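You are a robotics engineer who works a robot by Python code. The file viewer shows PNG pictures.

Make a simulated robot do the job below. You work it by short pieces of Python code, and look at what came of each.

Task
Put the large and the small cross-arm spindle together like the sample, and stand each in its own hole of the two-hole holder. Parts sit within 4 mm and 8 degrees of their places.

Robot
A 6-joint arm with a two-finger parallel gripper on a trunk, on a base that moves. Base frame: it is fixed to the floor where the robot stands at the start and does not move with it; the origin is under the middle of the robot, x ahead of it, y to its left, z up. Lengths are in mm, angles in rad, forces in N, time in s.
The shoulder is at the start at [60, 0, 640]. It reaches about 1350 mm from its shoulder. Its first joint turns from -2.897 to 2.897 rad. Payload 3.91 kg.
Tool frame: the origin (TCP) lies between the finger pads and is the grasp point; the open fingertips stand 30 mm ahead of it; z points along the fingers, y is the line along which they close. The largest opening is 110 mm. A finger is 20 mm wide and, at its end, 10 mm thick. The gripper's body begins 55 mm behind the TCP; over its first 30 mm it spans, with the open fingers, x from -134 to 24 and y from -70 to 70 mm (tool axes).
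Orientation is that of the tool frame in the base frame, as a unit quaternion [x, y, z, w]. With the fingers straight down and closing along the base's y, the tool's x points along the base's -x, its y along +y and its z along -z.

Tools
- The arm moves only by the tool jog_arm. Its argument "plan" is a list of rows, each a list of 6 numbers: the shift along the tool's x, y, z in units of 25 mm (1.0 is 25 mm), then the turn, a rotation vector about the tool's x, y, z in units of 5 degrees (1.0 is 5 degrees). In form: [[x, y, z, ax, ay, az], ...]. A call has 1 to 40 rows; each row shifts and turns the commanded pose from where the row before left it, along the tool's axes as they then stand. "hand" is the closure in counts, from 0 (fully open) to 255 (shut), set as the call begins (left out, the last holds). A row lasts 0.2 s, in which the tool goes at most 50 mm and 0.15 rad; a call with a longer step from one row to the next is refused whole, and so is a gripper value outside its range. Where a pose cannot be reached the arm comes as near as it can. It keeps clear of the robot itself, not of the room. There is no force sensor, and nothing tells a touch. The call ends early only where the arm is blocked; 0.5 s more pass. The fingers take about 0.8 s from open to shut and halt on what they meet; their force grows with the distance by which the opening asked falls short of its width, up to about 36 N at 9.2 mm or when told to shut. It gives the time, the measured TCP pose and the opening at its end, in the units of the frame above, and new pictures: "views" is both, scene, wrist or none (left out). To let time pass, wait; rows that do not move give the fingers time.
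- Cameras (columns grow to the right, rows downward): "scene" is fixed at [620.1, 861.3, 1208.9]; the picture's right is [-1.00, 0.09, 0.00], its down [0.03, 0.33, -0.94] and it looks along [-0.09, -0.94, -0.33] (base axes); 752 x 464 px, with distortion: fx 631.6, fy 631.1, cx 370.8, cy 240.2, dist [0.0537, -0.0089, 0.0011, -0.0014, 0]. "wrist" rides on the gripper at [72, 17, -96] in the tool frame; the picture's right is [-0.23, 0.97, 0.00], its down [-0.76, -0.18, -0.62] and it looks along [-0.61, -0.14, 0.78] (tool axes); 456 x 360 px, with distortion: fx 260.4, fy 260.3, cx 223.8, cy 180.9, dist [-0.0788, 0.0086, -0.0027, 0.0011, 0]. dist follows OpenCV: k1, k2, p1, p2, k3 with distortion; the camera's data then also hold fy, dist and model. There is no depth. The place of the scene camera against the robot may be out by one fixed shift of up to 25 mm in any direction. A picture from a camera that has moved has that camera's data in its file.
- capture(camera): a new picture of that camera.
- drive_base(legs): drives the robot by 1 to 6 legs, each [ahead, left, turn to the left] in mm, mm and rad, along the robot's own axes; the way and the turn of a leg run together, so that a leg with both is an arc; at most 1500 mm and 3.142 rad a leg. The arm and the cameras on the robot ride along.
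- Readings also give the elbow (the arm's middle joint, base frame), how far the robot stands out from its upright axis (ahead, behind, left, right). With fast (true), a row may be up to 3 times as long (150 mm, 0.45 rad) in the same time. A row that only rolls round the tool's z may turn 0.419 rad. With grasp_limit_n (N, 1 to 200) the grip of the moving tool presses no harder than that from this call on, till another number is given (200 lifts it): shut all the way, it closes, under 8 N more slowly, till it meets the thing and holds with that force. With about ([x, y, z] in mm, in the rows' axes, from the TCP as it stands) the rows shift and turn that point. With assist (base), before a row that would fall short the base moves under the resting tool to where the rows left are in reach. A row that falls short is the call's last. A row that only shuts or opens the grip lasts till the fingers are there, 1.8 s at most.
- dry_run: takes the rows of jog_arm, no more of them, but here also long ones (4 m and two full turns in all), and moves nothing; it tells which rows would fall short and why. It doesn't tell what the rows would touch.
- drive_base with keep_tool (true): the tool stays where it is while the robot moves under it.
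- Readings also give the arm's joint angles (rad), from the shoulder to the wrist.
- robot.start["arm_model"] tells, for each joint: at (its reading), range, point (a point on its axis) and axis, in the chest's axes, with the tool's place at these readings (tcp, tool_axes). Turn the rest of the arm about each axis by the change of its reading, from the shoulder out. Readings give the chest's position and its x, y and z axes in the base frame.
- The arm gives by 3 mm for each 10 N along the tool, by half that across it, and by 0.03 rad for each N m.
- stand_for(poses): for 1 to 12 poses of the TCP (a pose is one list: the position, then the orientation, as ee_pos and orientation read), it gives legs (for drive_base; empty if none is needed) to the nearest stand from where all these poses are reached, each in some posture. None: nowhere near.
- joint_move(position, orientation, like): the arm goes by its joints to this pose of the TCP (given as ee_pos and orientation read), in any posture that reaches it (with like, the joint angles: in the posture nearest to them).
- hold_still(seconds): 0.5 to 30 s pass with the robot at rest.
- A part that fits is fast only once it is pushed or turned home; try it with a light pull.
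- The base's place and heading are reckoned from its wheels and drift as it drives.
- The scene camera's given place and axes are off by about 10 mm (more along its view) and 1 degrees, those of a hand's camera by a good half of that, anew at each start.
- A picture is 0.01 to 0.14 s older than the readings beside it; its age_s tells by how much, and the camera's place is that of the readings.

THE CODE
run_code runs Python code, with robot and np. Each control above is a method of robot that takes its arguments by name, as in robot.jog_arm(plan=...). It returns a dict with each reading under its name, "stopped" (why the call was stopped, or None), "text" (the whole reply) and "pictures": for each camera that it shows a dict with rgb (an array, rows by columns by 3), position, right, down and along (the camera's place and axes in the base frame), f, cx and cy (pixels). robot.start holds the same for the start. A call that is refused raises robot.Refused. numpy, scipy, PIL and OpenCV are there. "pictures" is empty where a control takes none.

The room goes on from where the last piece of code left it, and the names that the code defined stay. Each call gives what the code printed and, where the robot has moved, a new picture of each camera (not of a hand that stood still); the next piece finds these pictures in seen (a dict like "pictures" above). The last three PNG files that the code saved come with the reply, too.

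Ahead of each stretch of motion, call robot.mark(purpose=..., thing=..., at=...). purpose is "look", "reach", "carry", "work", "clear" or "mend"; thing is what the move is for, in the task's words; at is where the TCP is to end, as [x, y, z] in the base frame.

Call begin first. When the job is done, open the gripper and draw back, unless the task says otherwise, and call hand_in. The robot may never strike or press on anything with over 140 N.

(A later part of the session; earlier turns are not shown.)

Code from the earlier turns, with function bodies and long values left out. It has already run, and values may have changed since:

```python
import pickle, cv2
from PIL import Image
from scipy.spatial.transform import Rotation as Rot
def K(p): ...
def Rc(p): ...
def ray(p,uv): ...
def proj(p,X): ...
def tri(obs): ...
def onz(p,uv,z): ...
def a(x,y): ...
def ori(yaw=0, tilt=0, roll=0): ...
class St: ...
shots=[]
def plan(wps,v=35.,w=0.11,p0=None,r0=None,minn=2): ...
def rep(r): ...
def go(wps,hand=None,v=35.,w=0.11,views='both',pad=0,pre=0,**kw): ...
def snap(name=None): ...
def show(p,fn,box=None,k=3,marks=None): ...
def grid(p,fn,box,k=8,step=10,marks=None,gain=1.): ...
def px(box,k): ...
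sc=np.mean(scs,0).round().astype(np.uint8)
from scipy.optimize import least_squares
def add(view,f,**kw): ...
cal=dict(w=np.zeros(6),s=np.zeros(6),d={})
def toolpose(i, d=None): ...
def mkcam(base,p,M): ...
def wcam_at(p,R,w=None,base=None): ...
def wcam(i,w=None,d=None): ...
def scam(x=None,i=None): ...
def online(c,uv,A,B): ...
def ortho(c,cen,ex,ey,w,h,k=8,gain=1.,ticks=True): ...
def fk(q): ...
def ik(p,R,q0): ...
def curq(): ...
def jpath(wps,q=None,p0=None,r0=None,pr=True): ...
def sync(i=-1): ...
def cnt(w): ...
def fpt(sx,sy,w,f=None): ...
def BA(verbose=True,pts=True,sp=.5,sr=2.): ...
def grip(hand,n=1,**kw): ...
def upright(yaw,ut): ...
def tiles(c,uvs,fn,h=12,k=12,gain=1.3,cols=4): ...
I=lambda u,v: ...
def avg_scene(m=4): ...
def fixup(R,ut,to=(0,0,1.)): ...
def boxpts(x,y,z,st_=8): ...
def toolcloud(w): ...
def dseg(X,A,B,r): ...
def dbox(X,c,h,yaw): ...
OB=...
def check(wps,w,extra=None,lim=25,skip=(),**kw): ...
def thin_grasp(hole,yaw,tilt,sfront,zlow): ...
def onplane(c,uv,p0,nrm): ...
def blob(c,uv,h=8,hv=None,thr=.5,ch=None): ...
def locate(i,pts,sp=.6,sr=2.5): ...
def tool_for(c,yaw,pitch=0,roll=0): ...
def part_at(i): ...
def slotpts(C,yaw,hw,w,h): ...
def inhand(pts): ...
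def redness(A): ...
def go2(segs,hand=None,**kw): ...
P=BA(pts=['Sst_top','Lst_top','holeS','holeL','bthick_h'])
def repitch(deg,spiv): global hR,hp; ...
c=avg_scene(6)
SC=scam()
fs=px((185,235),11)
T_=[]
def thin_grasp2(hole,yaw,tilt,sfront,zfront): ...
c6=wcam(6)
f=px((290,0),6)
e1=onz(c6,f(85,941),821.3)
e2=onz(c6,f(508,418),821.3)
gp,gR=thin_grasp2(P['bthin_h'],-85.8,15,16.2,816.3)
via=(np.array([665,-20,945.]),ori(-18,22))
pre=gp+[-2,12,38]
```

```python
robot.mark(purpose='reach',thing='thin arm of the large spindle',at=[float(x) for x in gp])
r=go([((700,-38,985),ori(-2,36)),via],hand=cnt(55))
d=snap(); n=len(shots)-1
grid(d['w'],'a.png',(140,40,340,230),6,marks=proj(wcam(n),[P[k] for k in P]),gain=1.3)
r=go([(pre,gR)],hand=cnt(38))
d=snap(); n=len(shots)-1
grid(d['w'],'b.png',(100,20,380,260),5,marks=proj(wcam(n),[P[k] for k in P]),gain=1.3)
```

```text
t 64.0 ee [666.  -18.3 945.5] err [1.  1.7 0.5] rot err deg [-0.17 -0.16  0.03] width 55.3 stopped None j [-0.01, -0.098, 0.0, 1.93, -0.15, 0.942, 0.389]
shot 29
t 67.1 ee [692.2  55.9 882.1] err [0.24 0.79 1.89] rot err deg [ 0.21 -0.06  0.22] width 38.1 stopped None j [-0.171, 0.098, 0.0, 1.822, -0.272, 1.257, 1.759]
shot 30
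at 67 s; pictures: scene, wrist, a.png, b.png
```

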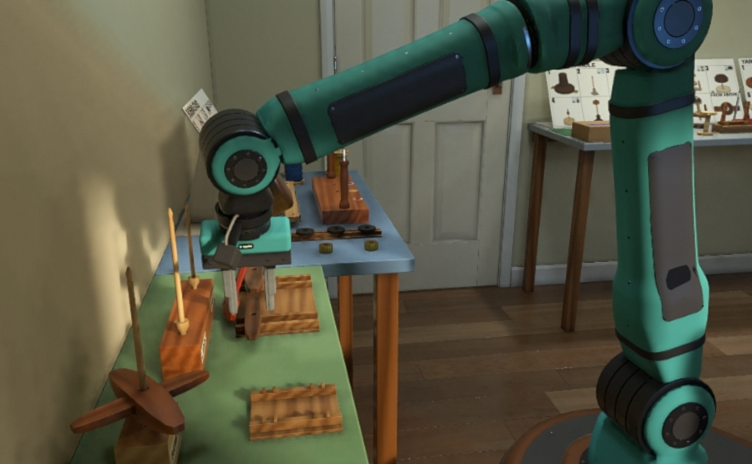

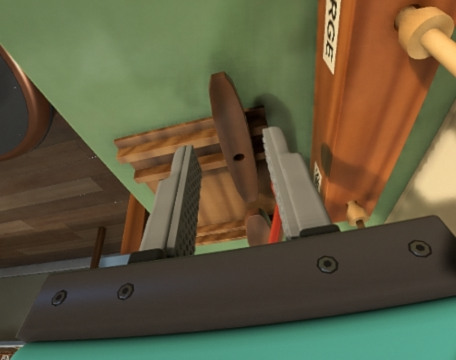

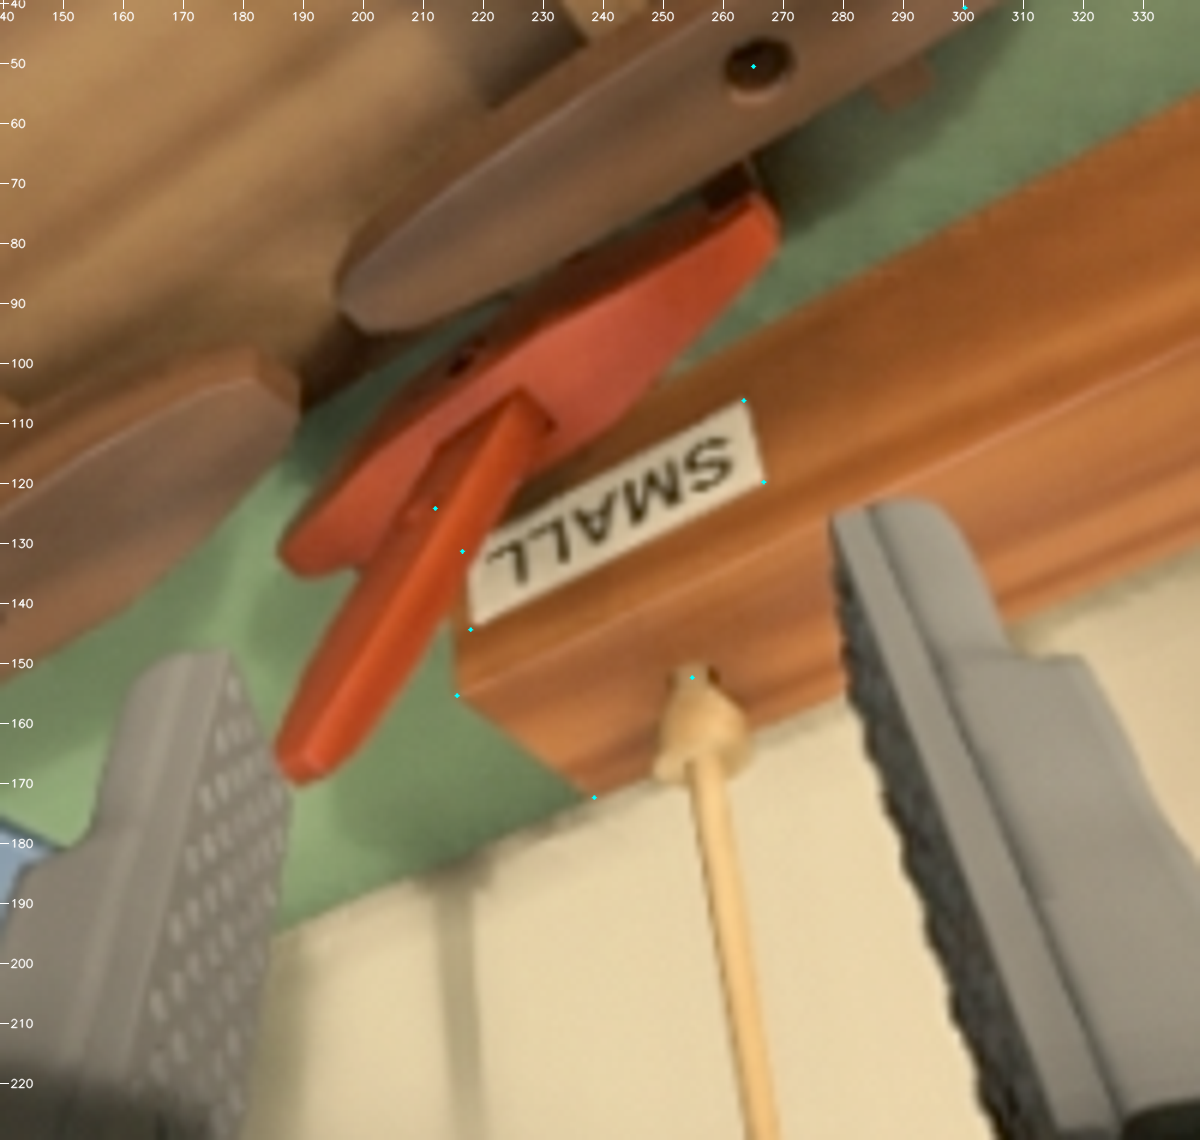

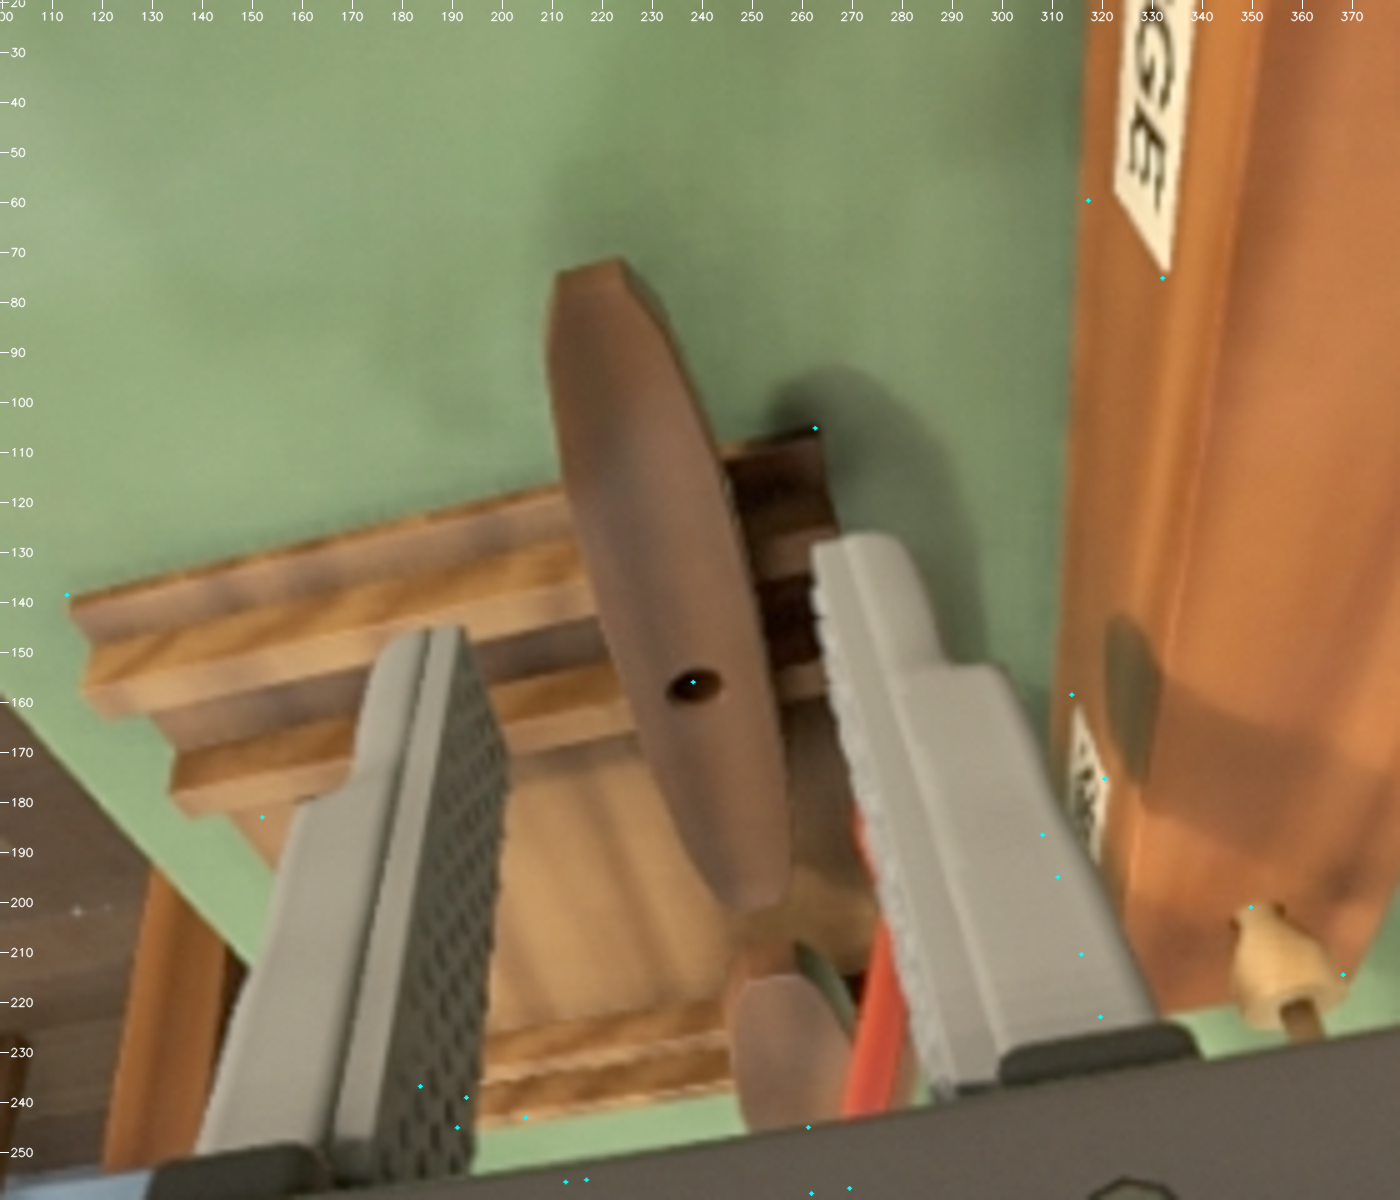

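```python
fa=px((140,40),6);fb=px((100,20),5)
add(29,fa,bthin_h=(759,67),sm2=(745,399),sm3=(766,480),sm4=(472,628),hold_t_m=(457,698),hold_t_mp=(594,797),rtop=(300,772),rk1=(767,215),rk2=(287,563))
add('S',px((185,235),11),rtop=(708,158),rk1=(522,912),rk2=(490,597))
add(30,fb,bthin_h=(694,686),lg1=(1113,190),lg4=(1169,274),rack_pp=(818,428),rack_pm=(68,597),sm2=(1076,702))
P=BA(pts=['bthin_h','rtop','rk1','rk2','lg1','rack_pp','rack_pm'])
c30=wcam(30);hd=np.array([np.cos(np.radians(-85.8)),np.sin(np.radians(-85.8)),0])
A=ortho(c30,P['bthin_h'],hd,np.cross([0,0,1],hd),150,40,9,gain=1.3);A[180,:]=255
B=ortho(c30,P['bthin_h']-[0,0,10],hd,np.cross([0,0,1],hd),150,70,9,gain=1.3)
Image.fromarray(np.vstack([A,B])).save('a.png')
```

```text
w [ 6.72 -2.83 -1.71 -7.86 -5.3   5.41] sd [0.31 0.21 0.41 0.97 1.37 1.08]
s [-20.85  -3.75  11.09  -9.1    0.81   7.18] sd [1.61 1.51 2.02 1.92 2.37 1.55]
f [-0.45  0.72 -0.88] [0.15 0.15 0.45]
0 [-0.23 -0.01  0.01 -0.16 -0.18 -1.1 ]
1 [ 0.22 -0.86 -0.07 -0.41  2.53  0.51]
2 [ 0.1   0.17  0.26 -0.75  0.78  0.78]
3 [ 0.12  0.47 -0.11 -0.6  -0.26 -1.25]
4 [ 0.44 -0.24 -0.38 -0.24 -0.12  0.38]
6 [-0.46  0.04 -0.21  0.24  0.48 -1.93]
7 [-0.09  0.32 -0.05  0.71  0.11 -0.28]
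10 [ 0.22  0.22  0.9   0.68  0.84 -0.06]
11 [ 0.27 -0.1  -0.49  0.37  0.64 -0.5 ]
12 [-0.34  0.12  0.37  0.05 -0.9   2.64]
14 [-0.7   0.25 -0.04  0.51  1.25 -1.01]
18 [ 0.09 -0.27  0.03  0.49 -0.36  0.1 ]
19 [ 0.45 -0.11  0.09  0.57 -0.58 -0.36]
23 [ 0.15  0.15 -0.08  0.28  0.34  0.17]
26 [-0.02  0.16  0.1  -0.29 -0.32  0.42]
27 [-0.16 -0.17  0.53 -0.35 -0.58 -0.58]
29 [-0.   -0.22 -0.03 -0.16 -0.35  0.15]
30 [-0.2  -0.11 -0.61  1.27  0.74 -0.11]
rms 0.32655379869868134
  res hold_t_p 1 [-0.46 -0.75]
  res collarS 1 [0.16 0.87]
  res rail_a 14 [-0.22  0.88]
  res lg1 27 [-0.11  1.  ]
  res hold_t_p S [-0.72 -0.41]
  res tip 5 [-0.24  0.94]
rack_pm [600.33  28.24 801.73] [0.32 0.31 0.48]
bthin_h [696.45   9.89 824.12] [0.3  0.29 0.46]
lg1 [752.58  74.36 815.6 ] [0.42 0.28 0.48]
rack_pp [719.37  36.75 802.58] [0.36 0.7  1.21]
rtop [705.26 -71.99 895.33] [0.71 0.73 0.7 ]
rk1 [727.2    0.6  814.85] [0.6  0.47 0.75]
rk2 [ 744.35 -101.45  818.39] [0.82 0.9  0.97]
at 67 s; pictures: a.png
```

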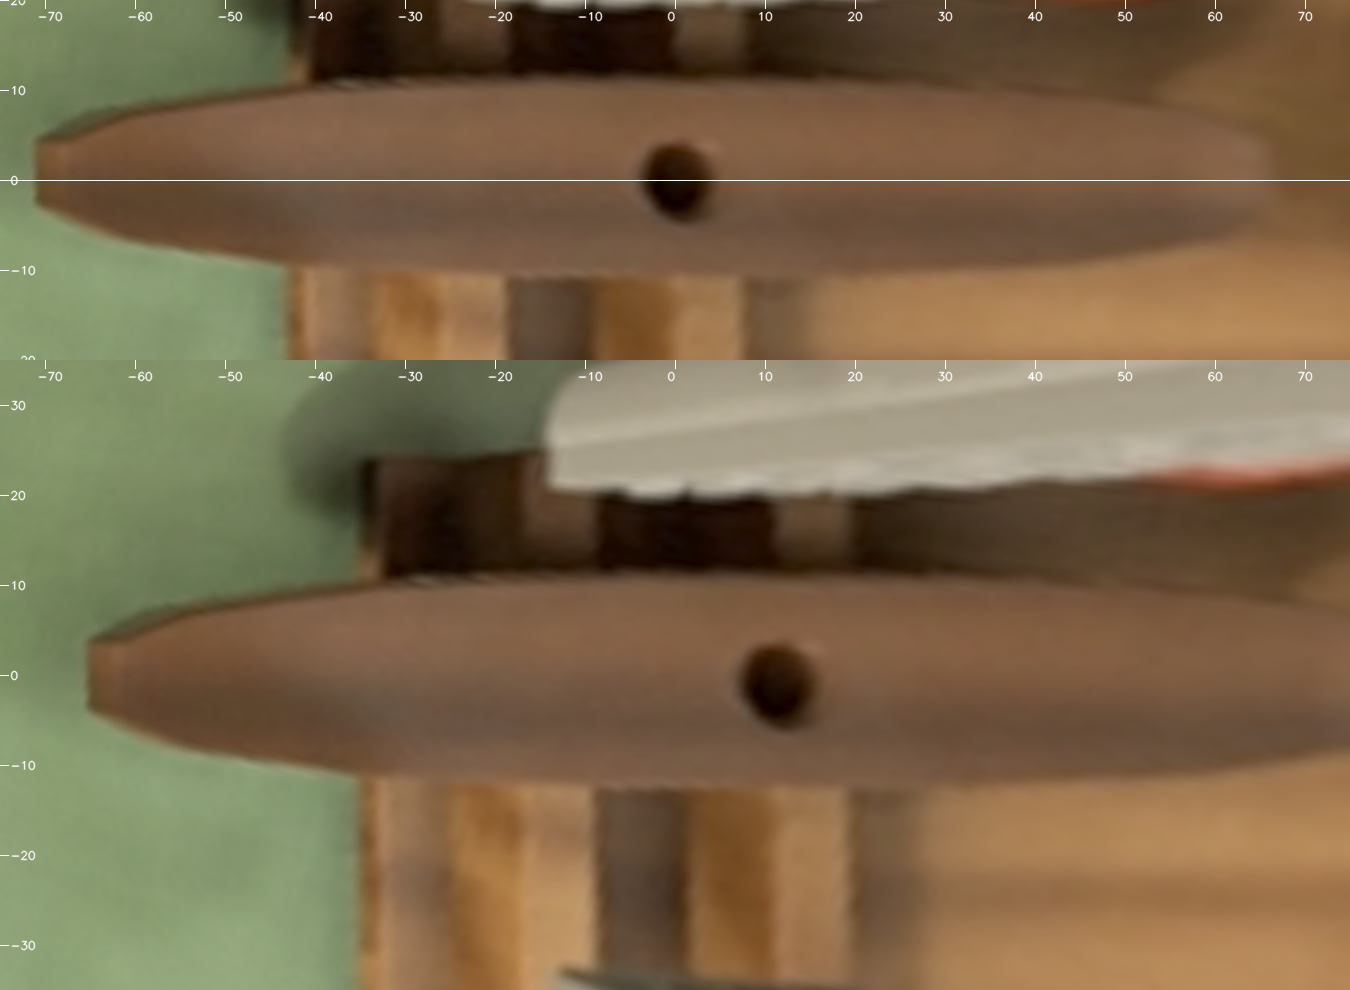

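```python
sync(30)
gp,gR=thin_grasp2(P['bthin_h']+[.15,0,0],-85.8,15,16.3,816.0)
r=go([(gp,gR)],v=12,hand=cnt(30))
d=snap(); n=len(shots)-1
grid(d['w'],'a.png',(150,60,330,260),6,marks=proj(wcam(n),[P[k] for k in P]),gain=1.3)
p,R=toolpose(n);print(R.inv().apply(P['bthin_h']-p),R.inv().apply(hd),gR.inv().apply(P['bthin_h']-gp))
```

```text
t 68.6 ee [694.1  43.7 841.1] err [-0.04  0.31 -0.81] rot err deg [0.2 0.1 0.2] width 29.9 stopped None j [-0.152, 0.117, 0.0, 1.874, -0.281, 1.185, 1.761]
shot 31
[-28.49   0.05  25.03] [-0.97 -0.    0.26] [-27.84  -0.15  25.87]
at 69 s; pictures: scene, wrist, a.png
```

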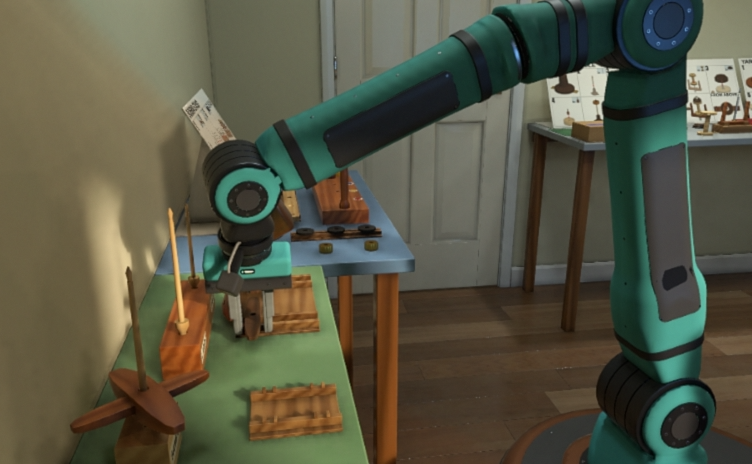

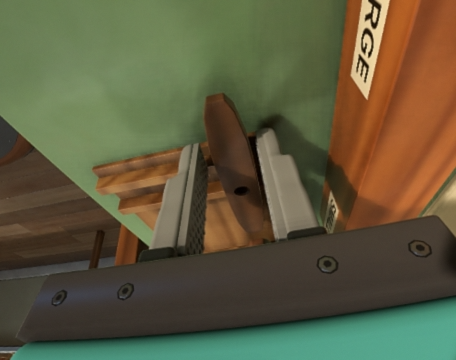

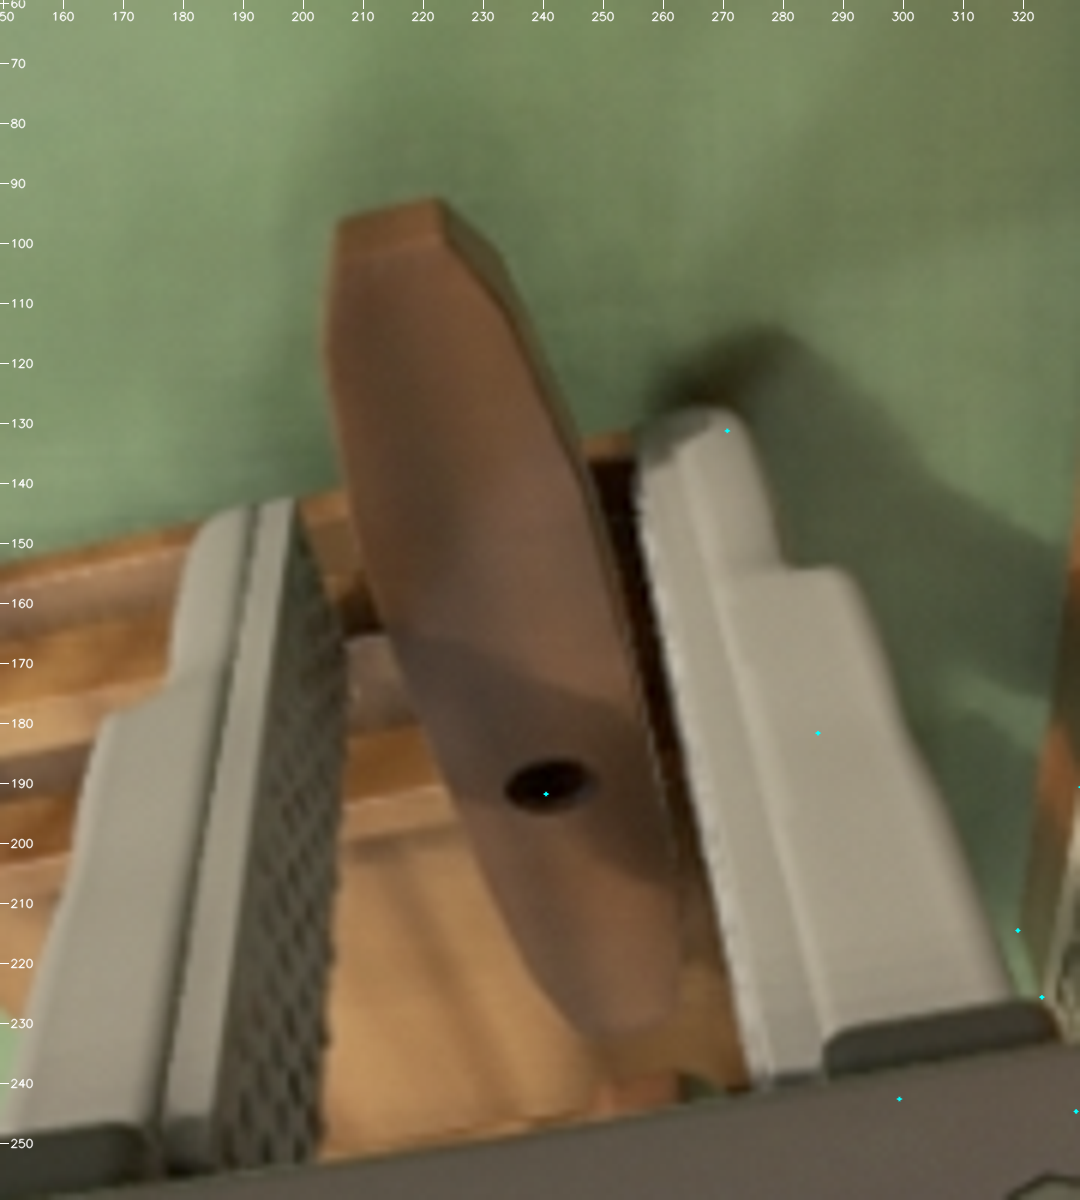

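```python
r=grip(255)
d=snap(); n=len(shots)-1
grid(d['w'],'a.png',(80,60,400,260),4,marks=proj(wcam(n),[P[k] for k in P]),gain=1.3)
print(blob(shots[31]['w'],(241,190.5),10,7),blob(d['w'],(241,190.5),10,7))
ks=['rack_pm','lg1','lg4','sm2','sm3','bthin_h']
tiles(d['w'],proj(wcam(n),[P[k] for k in ks]),'b.png',cols=3)
```

```text
t 69.4 ee [694.6  43.9 840.9] err [ 0.46  0.51 -1.01] rot err deg [-0.38  0.13  0.03] width 20.9 stopped None j [-0.155, 0.119, 0.0, 1.873, -0.29, 1.189, 1.766]
shot 32
[240.76 190.21] [239.45 190.29]
at 69 s; pictures: scene, wrist, a.png, b.png
```

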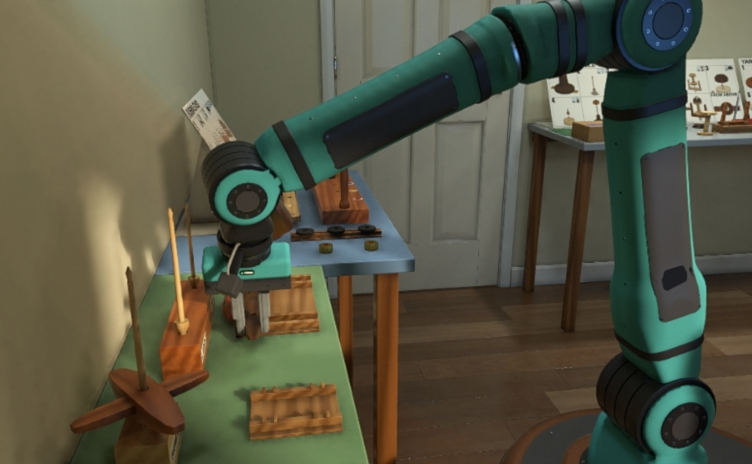

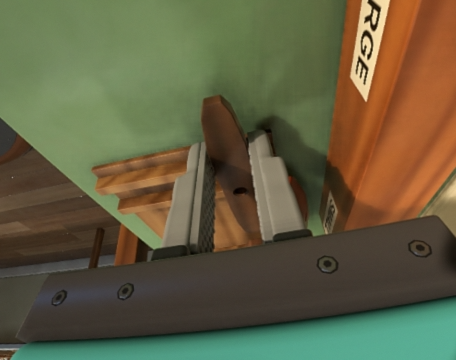

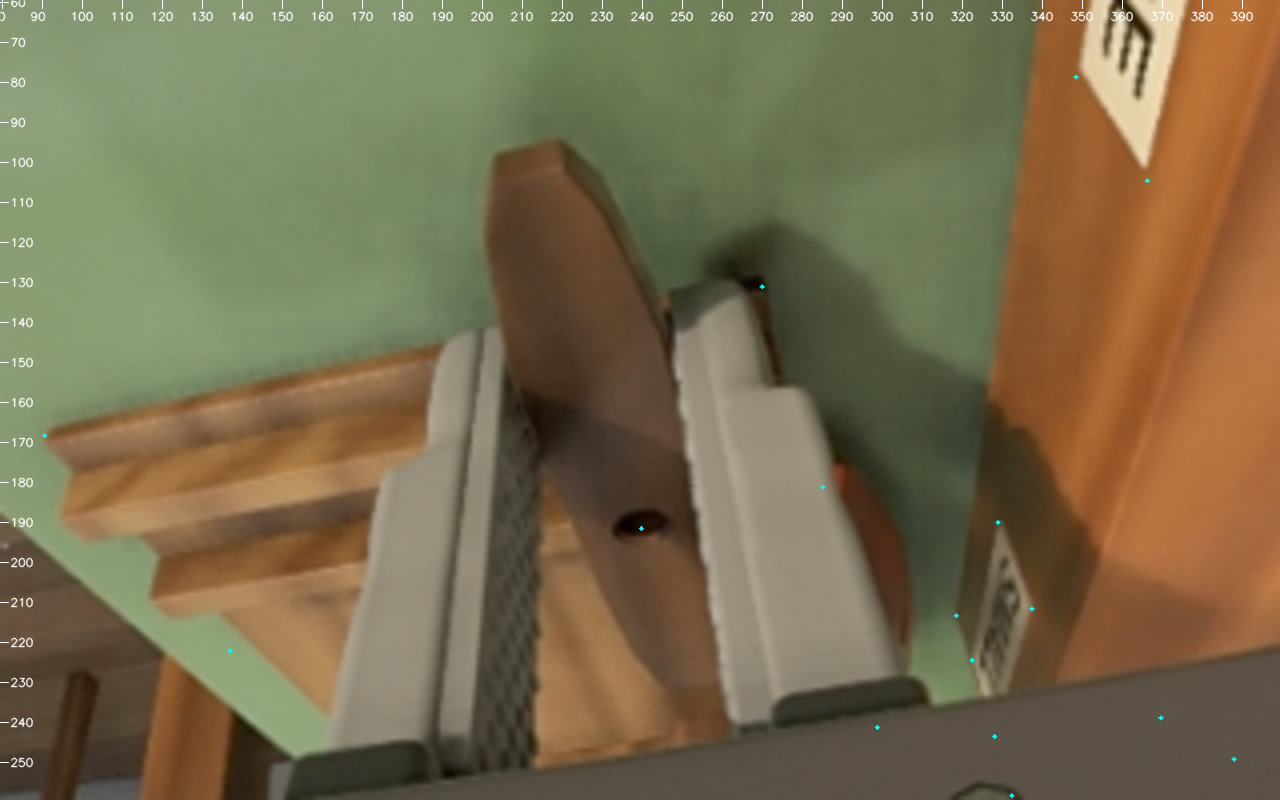

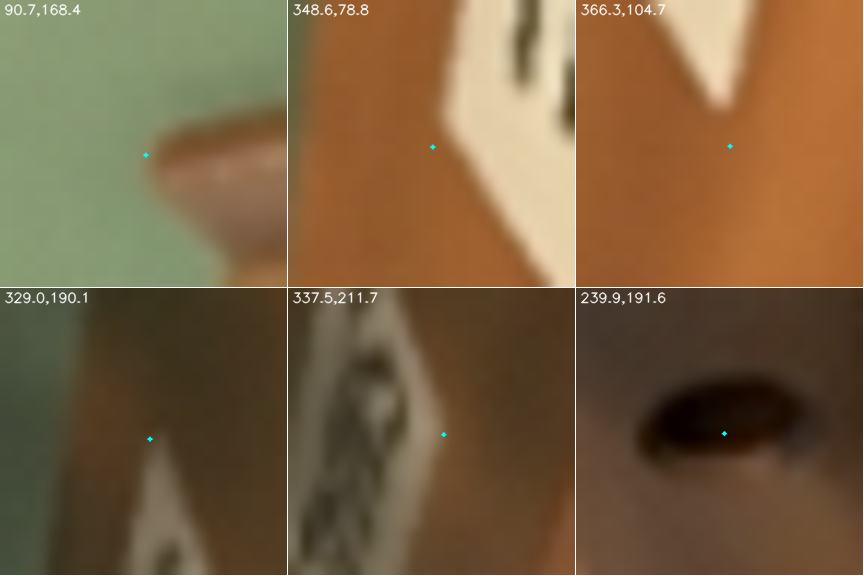

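```python
locate(32,dict(rack_pm=(91.0,167.2),lg1=(349.3,76.3),lg4=(365.7,102.1),sm2=(329.7,189.3),sm3=(337.5,210.9)))
f30=px((100,20),5);f31=px((150,60),6)
add(30,f30,bt_a=(557,271),bt_b=(622,257));add(31,f31,bt_a=(338,218),bt_b=(440,197),bthin_h=(551,787))
tiles(shots[31]['w'],proj(wcam(31),[P[k] for k in ks]),'b.png',cols=3)
grid(shots[32]['w'],'a.png',(190,85,270,205),9,gain=1.5)
```

```text
locate 32 [-0.13 -0.66  0.6   2.03  1.25 -1.45] res [-0.2 -0.  -0.6  0.3  0.8  0.2 -0.3 -0.2  0.4 -0.3]
at 69 s; pictures: b.png, a.png
```

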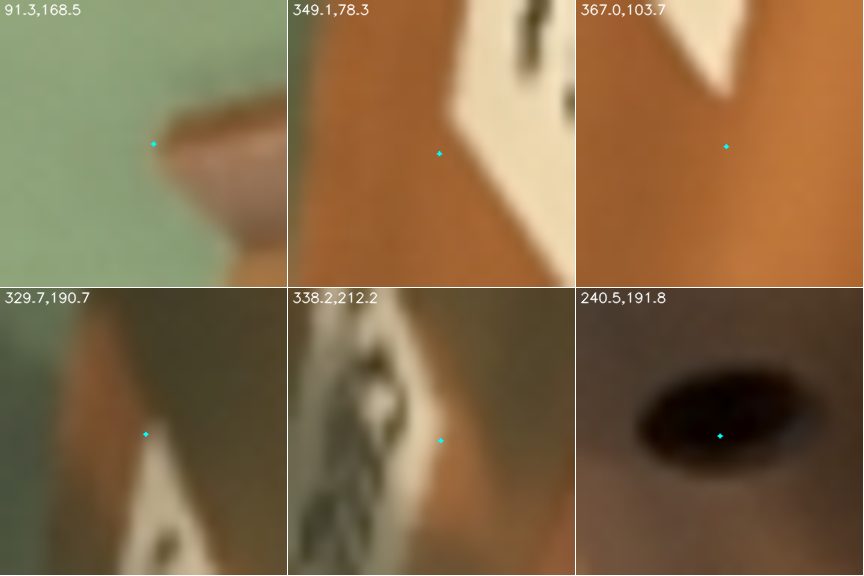

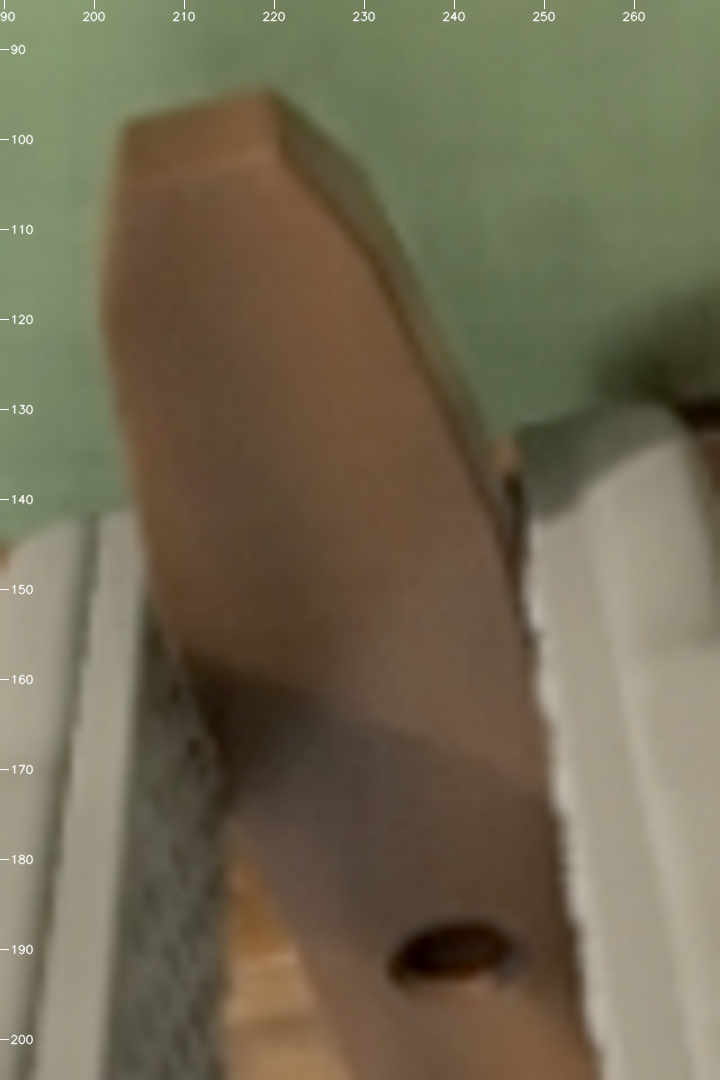

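```python
add(31,I,rack_pm=(92.0,167.2),lg1=(349.7,75.4),lg4=(367.1,100.2),sm2=(330.8,189.2),sm3=(338.6,210.9))
P=BA(pts=['bt_a','bt_b','bthin_h','bthick_h','bk_e1','bk_e2','rail_a'])
pR=Rot.from_euler('z',-85.8,degrees=True);pc=P['bthin_h']-[0,0,5.0]
feat=pR.inv().apply(np.array([P['bthin_h'],P['bt_a'],P['bt_b']])-pc);print(feat)
p,R=toolpose(31);hp=R.inv().apply(pc-p);hR=R.inv()*pR;print(hp,inhand(feat))
def fit_inhand(feat,uv,piv=-17,sp=(.3,.6,.3),sr=(3,25,25)):
    global hp,hR
    ct=wcam_at(np.zeros(3),Rot.identity());h0,r0=hp.copy(),hR;pv=np.array([piv,0,0.])
    def pose(x):
        r=r0*Rot.from_rotvec(x[3:]/1000);return h0+r0.apply(pv+x[:3])-r.apply(pv),r
    def e(x):
        h,r=pose(x);return np.r_[(proj(ct,h+r.apply(feat))-np.array(uv)).ravel()/.4,x[:3]/sp,x[3:]/sr]
    so=least_squares(e,np.zeros(6));hp,hR=pose(so.x);print('shift',so.x[:3],'turn deg',np.degrees(so.x[3:]/1000),'res',e(so.x)[:-6]*.4)
fit_inhand(feat,[(240.0,190.6),(203.1,98.1),(219.7,94.3)])
print(hp,hR.as_matrix())
locate(32,dict(rack_pm=(91.0,167.2),lg1=(349.3,76.3),lg4=(365.7,102.1),sm2=(329.7,189.3),sm3=(337.5,210.9)))
print(part_at(32),pc)
```

```text
w [ 6.56 -2.83 -1.79 -7.83 -4.46  5.46] sd [0.3  0.2  0.4  0.95 1.32 1.07]
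s [-21.01  -3.88  10.96  -9.11   0.84   7.49] sd [1.6  1.51 2.01 1.9  2.34 1.54]
f [-0.47  0.7  -0.97] [0.15 0.15 0.45]
0 [-0.18  0.01  0.03 -0.17 -0.5  -0.89]
1 [ 0.23 -0.8  -0.1  -0.32  2.22  0.6 ]
2 [ 0.09  0.19  0.25 -0.76  0.83  0.93]
3 [ 0.12  0.53 -0.17 -0.56 -0.2  -1.32]
4 [ 0.45 -0.3  -0.43 -0.17 -0.12  0.35]
6 [-0.48  0.1  -0.26  0.39  0.58 -1.64]
7 [-0.05  0.33 -0.09  0.87  0.05 -0.19]
10 [ 0.22  0.23  0.95  0.74  0.84 -0.06]
11 [ 0.28 -0.07 -0.54  0.37  0.7  -0.48]
12 [-0.34  0.12  0.3   0.04 -0.84  2.68]
14 [-0.69  0.26 -0.04  0.5   1.34 -0.9 ]
18 [ 0.14 -0.27  0.06  0.46 -0.33  0.1 ]
19 [ 0.52 -0.15  0.02  0.49 -0.52 -0.46]
23 [ 0.13  0.18 -0.1   0.25  0.41  0.31]
26 [-0.05  0.2   0.04 -0.35 -0.16  0.54]
27 [-0.13 -0.13  0.47 -0.59 -0.69 -0.34]
29 [ 0.05 -0.2  -0.04 -0.07 -0.42  0.16]
30 [-0.12  0.06 -0.74  0.97  0.76  0.76]
31 [-0.3  -0.5   0.57  0.9  -0.13 -1.96]
rms 0.32505571850910625
  res hold_t_p 1 [-0.49 -0.79]
  res collarS 1 [0.16 0.85]
  res rail_a 14 [-0.2   0.88]
  res lg1 27 [-0.1   1.02]
  res tip 5 [-0.22  0.91]
bthin_h [696.6    9.9  824.09] [0.27 0.29 0.44]
bthick_h [ 707.37 -139.59  836.31] [0.34 0.41 0.44]
rail_a [ 615.02 -164.65  814.12] [0.44 0.55 0.46]
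bk_e1 [ 707.27 -207.26  828.96] [0.44 0.52 0.49]
bk_e2 [ 718.1  -206.35  829.19] [0.44 0.5  0.49]
bt_a [687.9   75.   814.09] [0.46 2.3  3.58]
bt_b [695.78  75.13 813.82] [0.32 2.41 3.77]
[[  0.     0.     5.  ]
 [-65.56  -3.91  -5.  ]
 [-65.11   3.96  -5.27]]
[-26.62   0.62  30.31] [[241.17 190.45]
 [205.98  95.93]
 [222.88  92.41]]
shift [ 0.1  -0.87  0.09] turn deg [0.   0.97 0.7 ] res [ 0.15 -0.05 -0.12 -0.09  0.16 -0.01]
[-26.67  -0.04  30.52] [[-0.96  0.01 -0.27]
 [ 0.01  1.   -0.  ]
 [ 0.27 -0.01 -0.96]]
locate 32 [-0.05 -0.43  0.42  0.97  1.17 -0.8 ] res [-0.1  0.  -0.5  0.3  0.6  0.  -0.2 -0.2  0.1 -0.1]
(array([696.6 ,   9.76, 818.93]), array([-85.1 ,  -0.38,  -0.13])) [696.6    9.9  819.09]
at 69 s; pictures: none, as the robot has not moved
```

```python
OB['redpair']=lambda X:np.minimum(dseg(X,(740,-48,806),(706,-71,892),9),dseg(X,(728,-8,815),(743,-93,816),14))
OB.pop('bthin')
sync(32);cc,ee=part_at(32)
C=np.array([P['bthick_h'][0],P['bthick_h'][1],825.3]);yS=4.3;h2=np.array([np.cos(np.radians(yS)),np.sin(np.radians(yS)),0])
held=hp+hR.apply(boxpts((-67.5,67.5),(-10,10),(-5,5),4))
wps=[tool_for(cc+[-2,2,14],ee[0]),tool_for((655,-10,838),-76),tool_for((612,-95,836),-32),tool_for(C-92*h2,yS)]
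check(wps,21,extra=held);jpath(wps);print(wps[-1][0])
check([tool_for(C,yS)],21,p0=wps[-1][0],r0=wps[-1][1])
```

```text
17 rows {('fing', 'table'): (15.3, 16), ('fing', 'rack'): (13.0, 0), ('rail', 'Lstand'): (22.5, 0), ('held', 'rack'): (7.3, 16), ('held', 'bthick'): (8.5, 13), ('held', 'redpair'): (7.1, 0), ('held', 'table'): (19.8, 16)}
17 end [ 0.31 -0.12  2.13  0.13  0.88 -0.45] min [-0.16 -0.15  1.85 -0.3   0.87 -0.45] max [0.31 0.12 2.13 0.13 1.21 1.77] step [0.04 0.06 0.06 0.05 0.04 0.17]
[ 581.73 -148.53  847.43]
5 rows {('fing', 'table'): (15.3, 4), ('fing', 'rack'): (2.8, 4), ('fing', 'bthick'): (1.6, 4), ('rail', 'redpair'): (23.9, 4)}
at 69 s; pictures: none, as the robot has not moved
```

```python
robot.mark(purpose='carry',thing='thin arm of the large spindle',at=[float(x) for x in wps[-1][0]])
r=go(wps,w=.1,v=25)
d=snap(); n=len(shots)-1
print(part_at(n),C-92*h2)
mk=np.vstack([proj(wcam(n),[P[k] for k in P]+slotpts(C,yS,14.3,22.7,10.4)),inhand(feat)])
grid(d['w'],'a.png',(130,80,400,265),5,marks=mk,gain=1.4)
c=avg_scene();p,R=toolpose(n)
grid(c,'b.png',(235,240,365,300),10,marks=proj(scam(),p+R.apply(hp+hR.apply([[0,0,5],[67.5,3.8,2.6],[67.5,3.8,-2.6],[-67.5,3.8,2.6],[-67.5,3.8,-2.6]]))),gain=1.2)
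```

```text
t 73.6 ee [ 581.3 -147.9  847.2] err [-0.43  0.63 -0.23] rot err deg [ 0.38 -0.33 -0.32] width 20.9 stopped None j [0.318, -0.126, 0.0, 2.133, 0.138, 0.876, -0.449]
shot 33
(array([ 615.51, -146.18,  824.64]), array([4.01, 0.42, 0.38])) [ 615.63 -146.49  825.3 ]
at 74 s; pictures: scene, wrist, a.png, b.png
```

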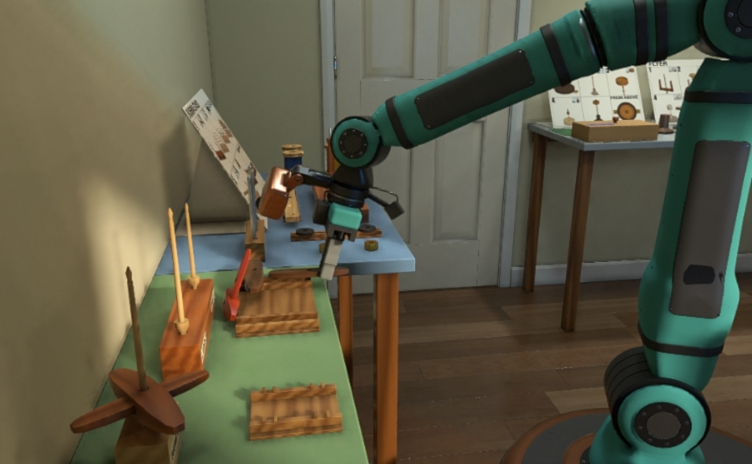

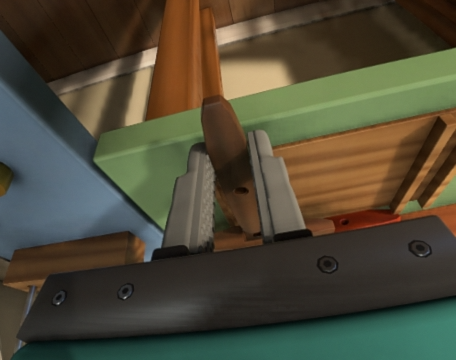

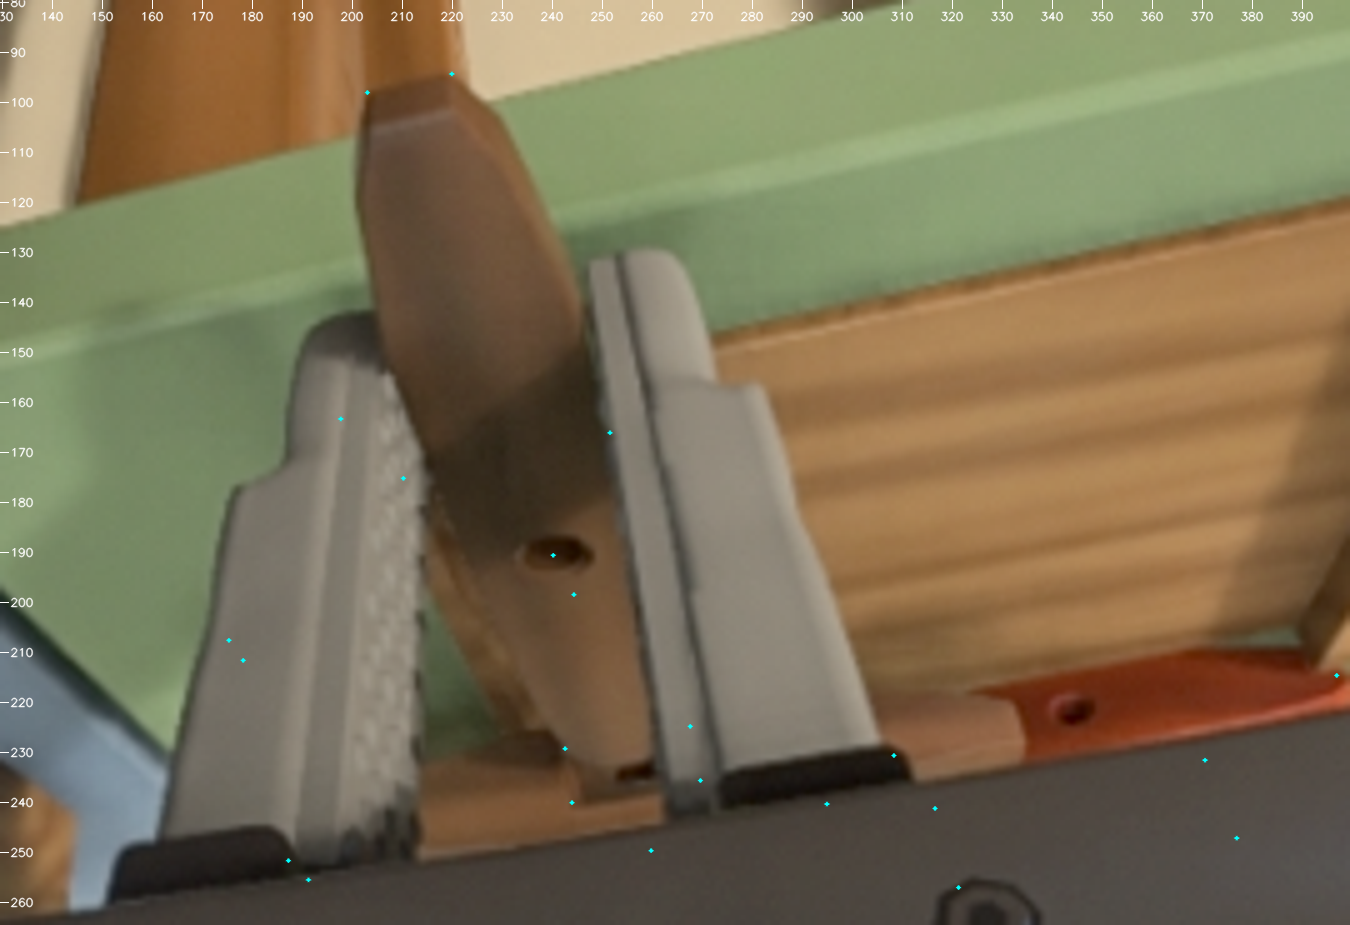

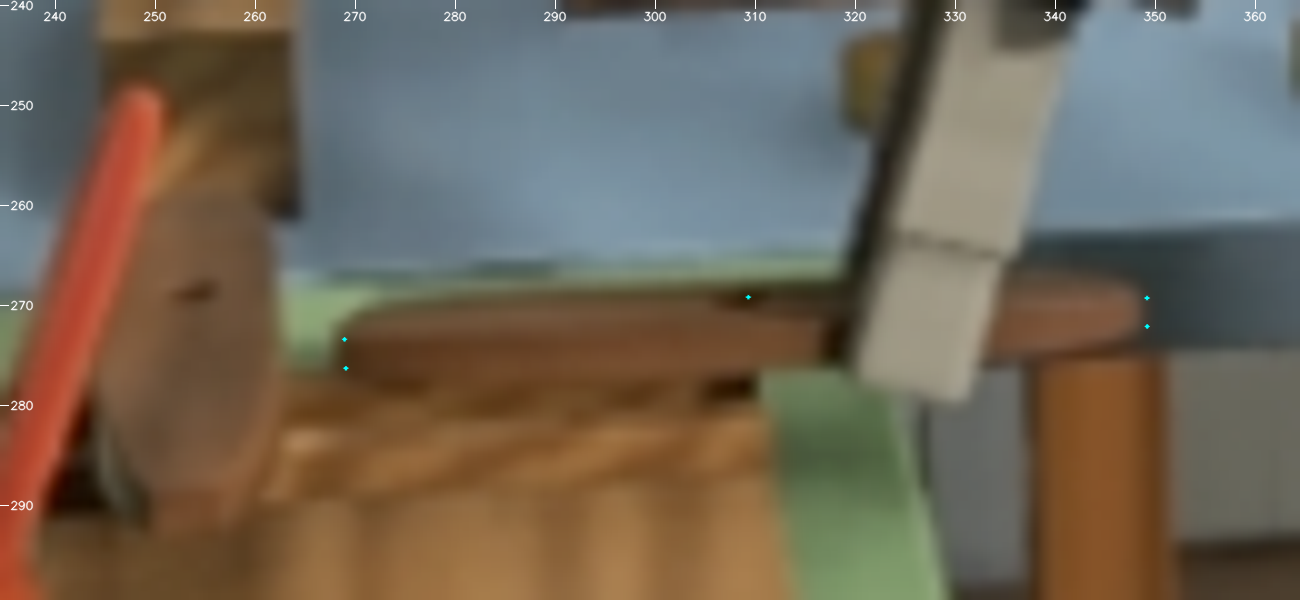

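```python
grid(shots[33]['w'],'a.png',(225,212,275,256),20,step=5,marks=np.vstack([proj(wcam(33),slotpts(C,yS,14.3,22.7,10.4)),inhand([[67.5,3.8,2.6],[67.5,-3.8,2.6],[60,7,3.6],[60,-7,3.6]])]),gain=1.7)
ks=['rack_pm','rack_pp','rk1']
grid(shots[33]['w'],'b.png',(380,95,456,225),8,marks=proj(wcam(33),[P[k] for k in ks]),gain=1.4)
print('bslot v19',[onplane(wcam(19),px((55,100),9)(*q),C-14.3*h2,h2) for q in [(860,368),(977,452),(991,569),(870,486)]])
f=px((0,0),3)
print('bslot v27',[onplane(wcam(27),f(*q),C-14.3*h2,h2) for q in [(198,64),(273,36),(274,66),(200,95)]],C-14.3*h2)
```

```text
bslot v19 [array([ 693.92, -151.46,  820.54]), array([ 692.25, -129.18,  820.6 ]), array([ 692.24, -129.08,  831.15]), array([ 693.95, -151.85,  830.28])]
bslot v27 [array([ 694.02, -152.74,  820.2 ]), array([ 692.3 , -129.85,  819.93]), array([ 692.28, -129.59,  829.97]), array([ 693.95, -151.83,  830.86])] [ 693.11 -140.66  825.3 ]
at 74 s; pictures: a.png, b.png
```

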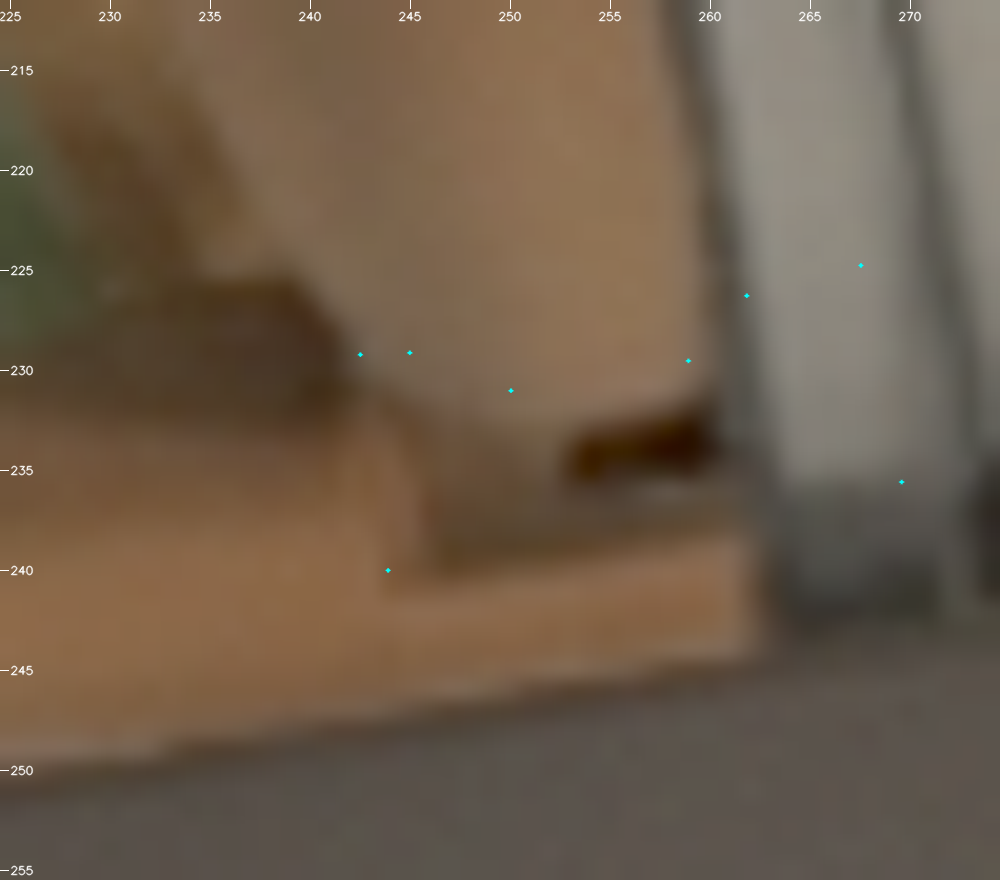

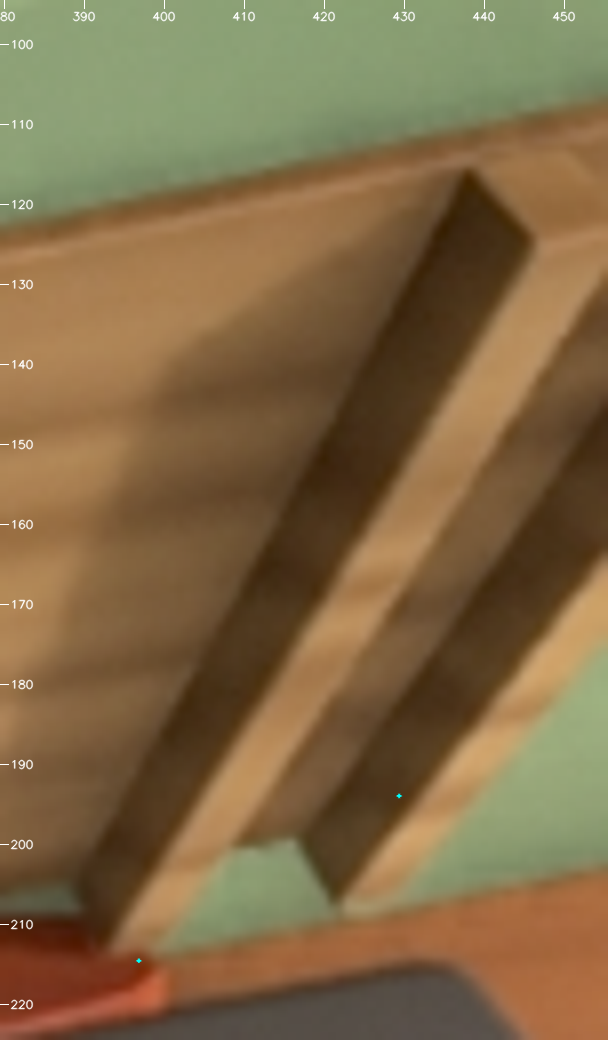

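```python
cal['d'][33]=np.array([0,0,-.4,0,0,0.])
sync(33)
wps=[tool_for(C-85*h2,yS),tool_for(C-56*h2,yS)]
robot.mark(purpose='work',thing='thin arm of the large spindle, through the slot of its thick arm',at=[float(x) for x in tool_for(C,yS)[0]])
r=go(wps,v=7)
d=snap(); n=len(shots)-1
print(part_at(n),C-56*h2)
mk=np.vstack([proj(wcam(n),[P[k] for k in P]+slotpts(C,yS,14.3,22.7,10.4)),inhand(feat)])
grid(d['w'],'a.png',(150,80,400,265),5,marks=mk,gain=1.4)
grid(d['w'],'c.png',(210,190,270,250),15,step=5,marks=mk,gain=1.6)
c=avg_scene();p,R=toolpose(n)
grid(c,'b.png',(225,240,345,300),10,marks=proj(scam(),np.vstack([p+R.apply(hp+hR.apply([[0,0,5],[-67.5,3.8,2.6],[-67.5,3.8,-2.6]])),P['bthick_h']])),gain=1.2)
```

```text
t 75.5 ee [ 618.  -145.7  848.1] err [0.37 0.13 0.67] rot err deg [-0.2   0.47  0.29] width 20.9 stopped None j [0.29, -0.068, 0.0, 2.072, 0.117, 0.887, -0.419]
shot 34
(array([ 651.45, -144.16,  825.66]), array([ 4.55, -0.43, -0.11])) [ 651.53 -143.79  825.3 ]
at 76 s; pictures: scene, wrist, a.png, c.png, b.png
```

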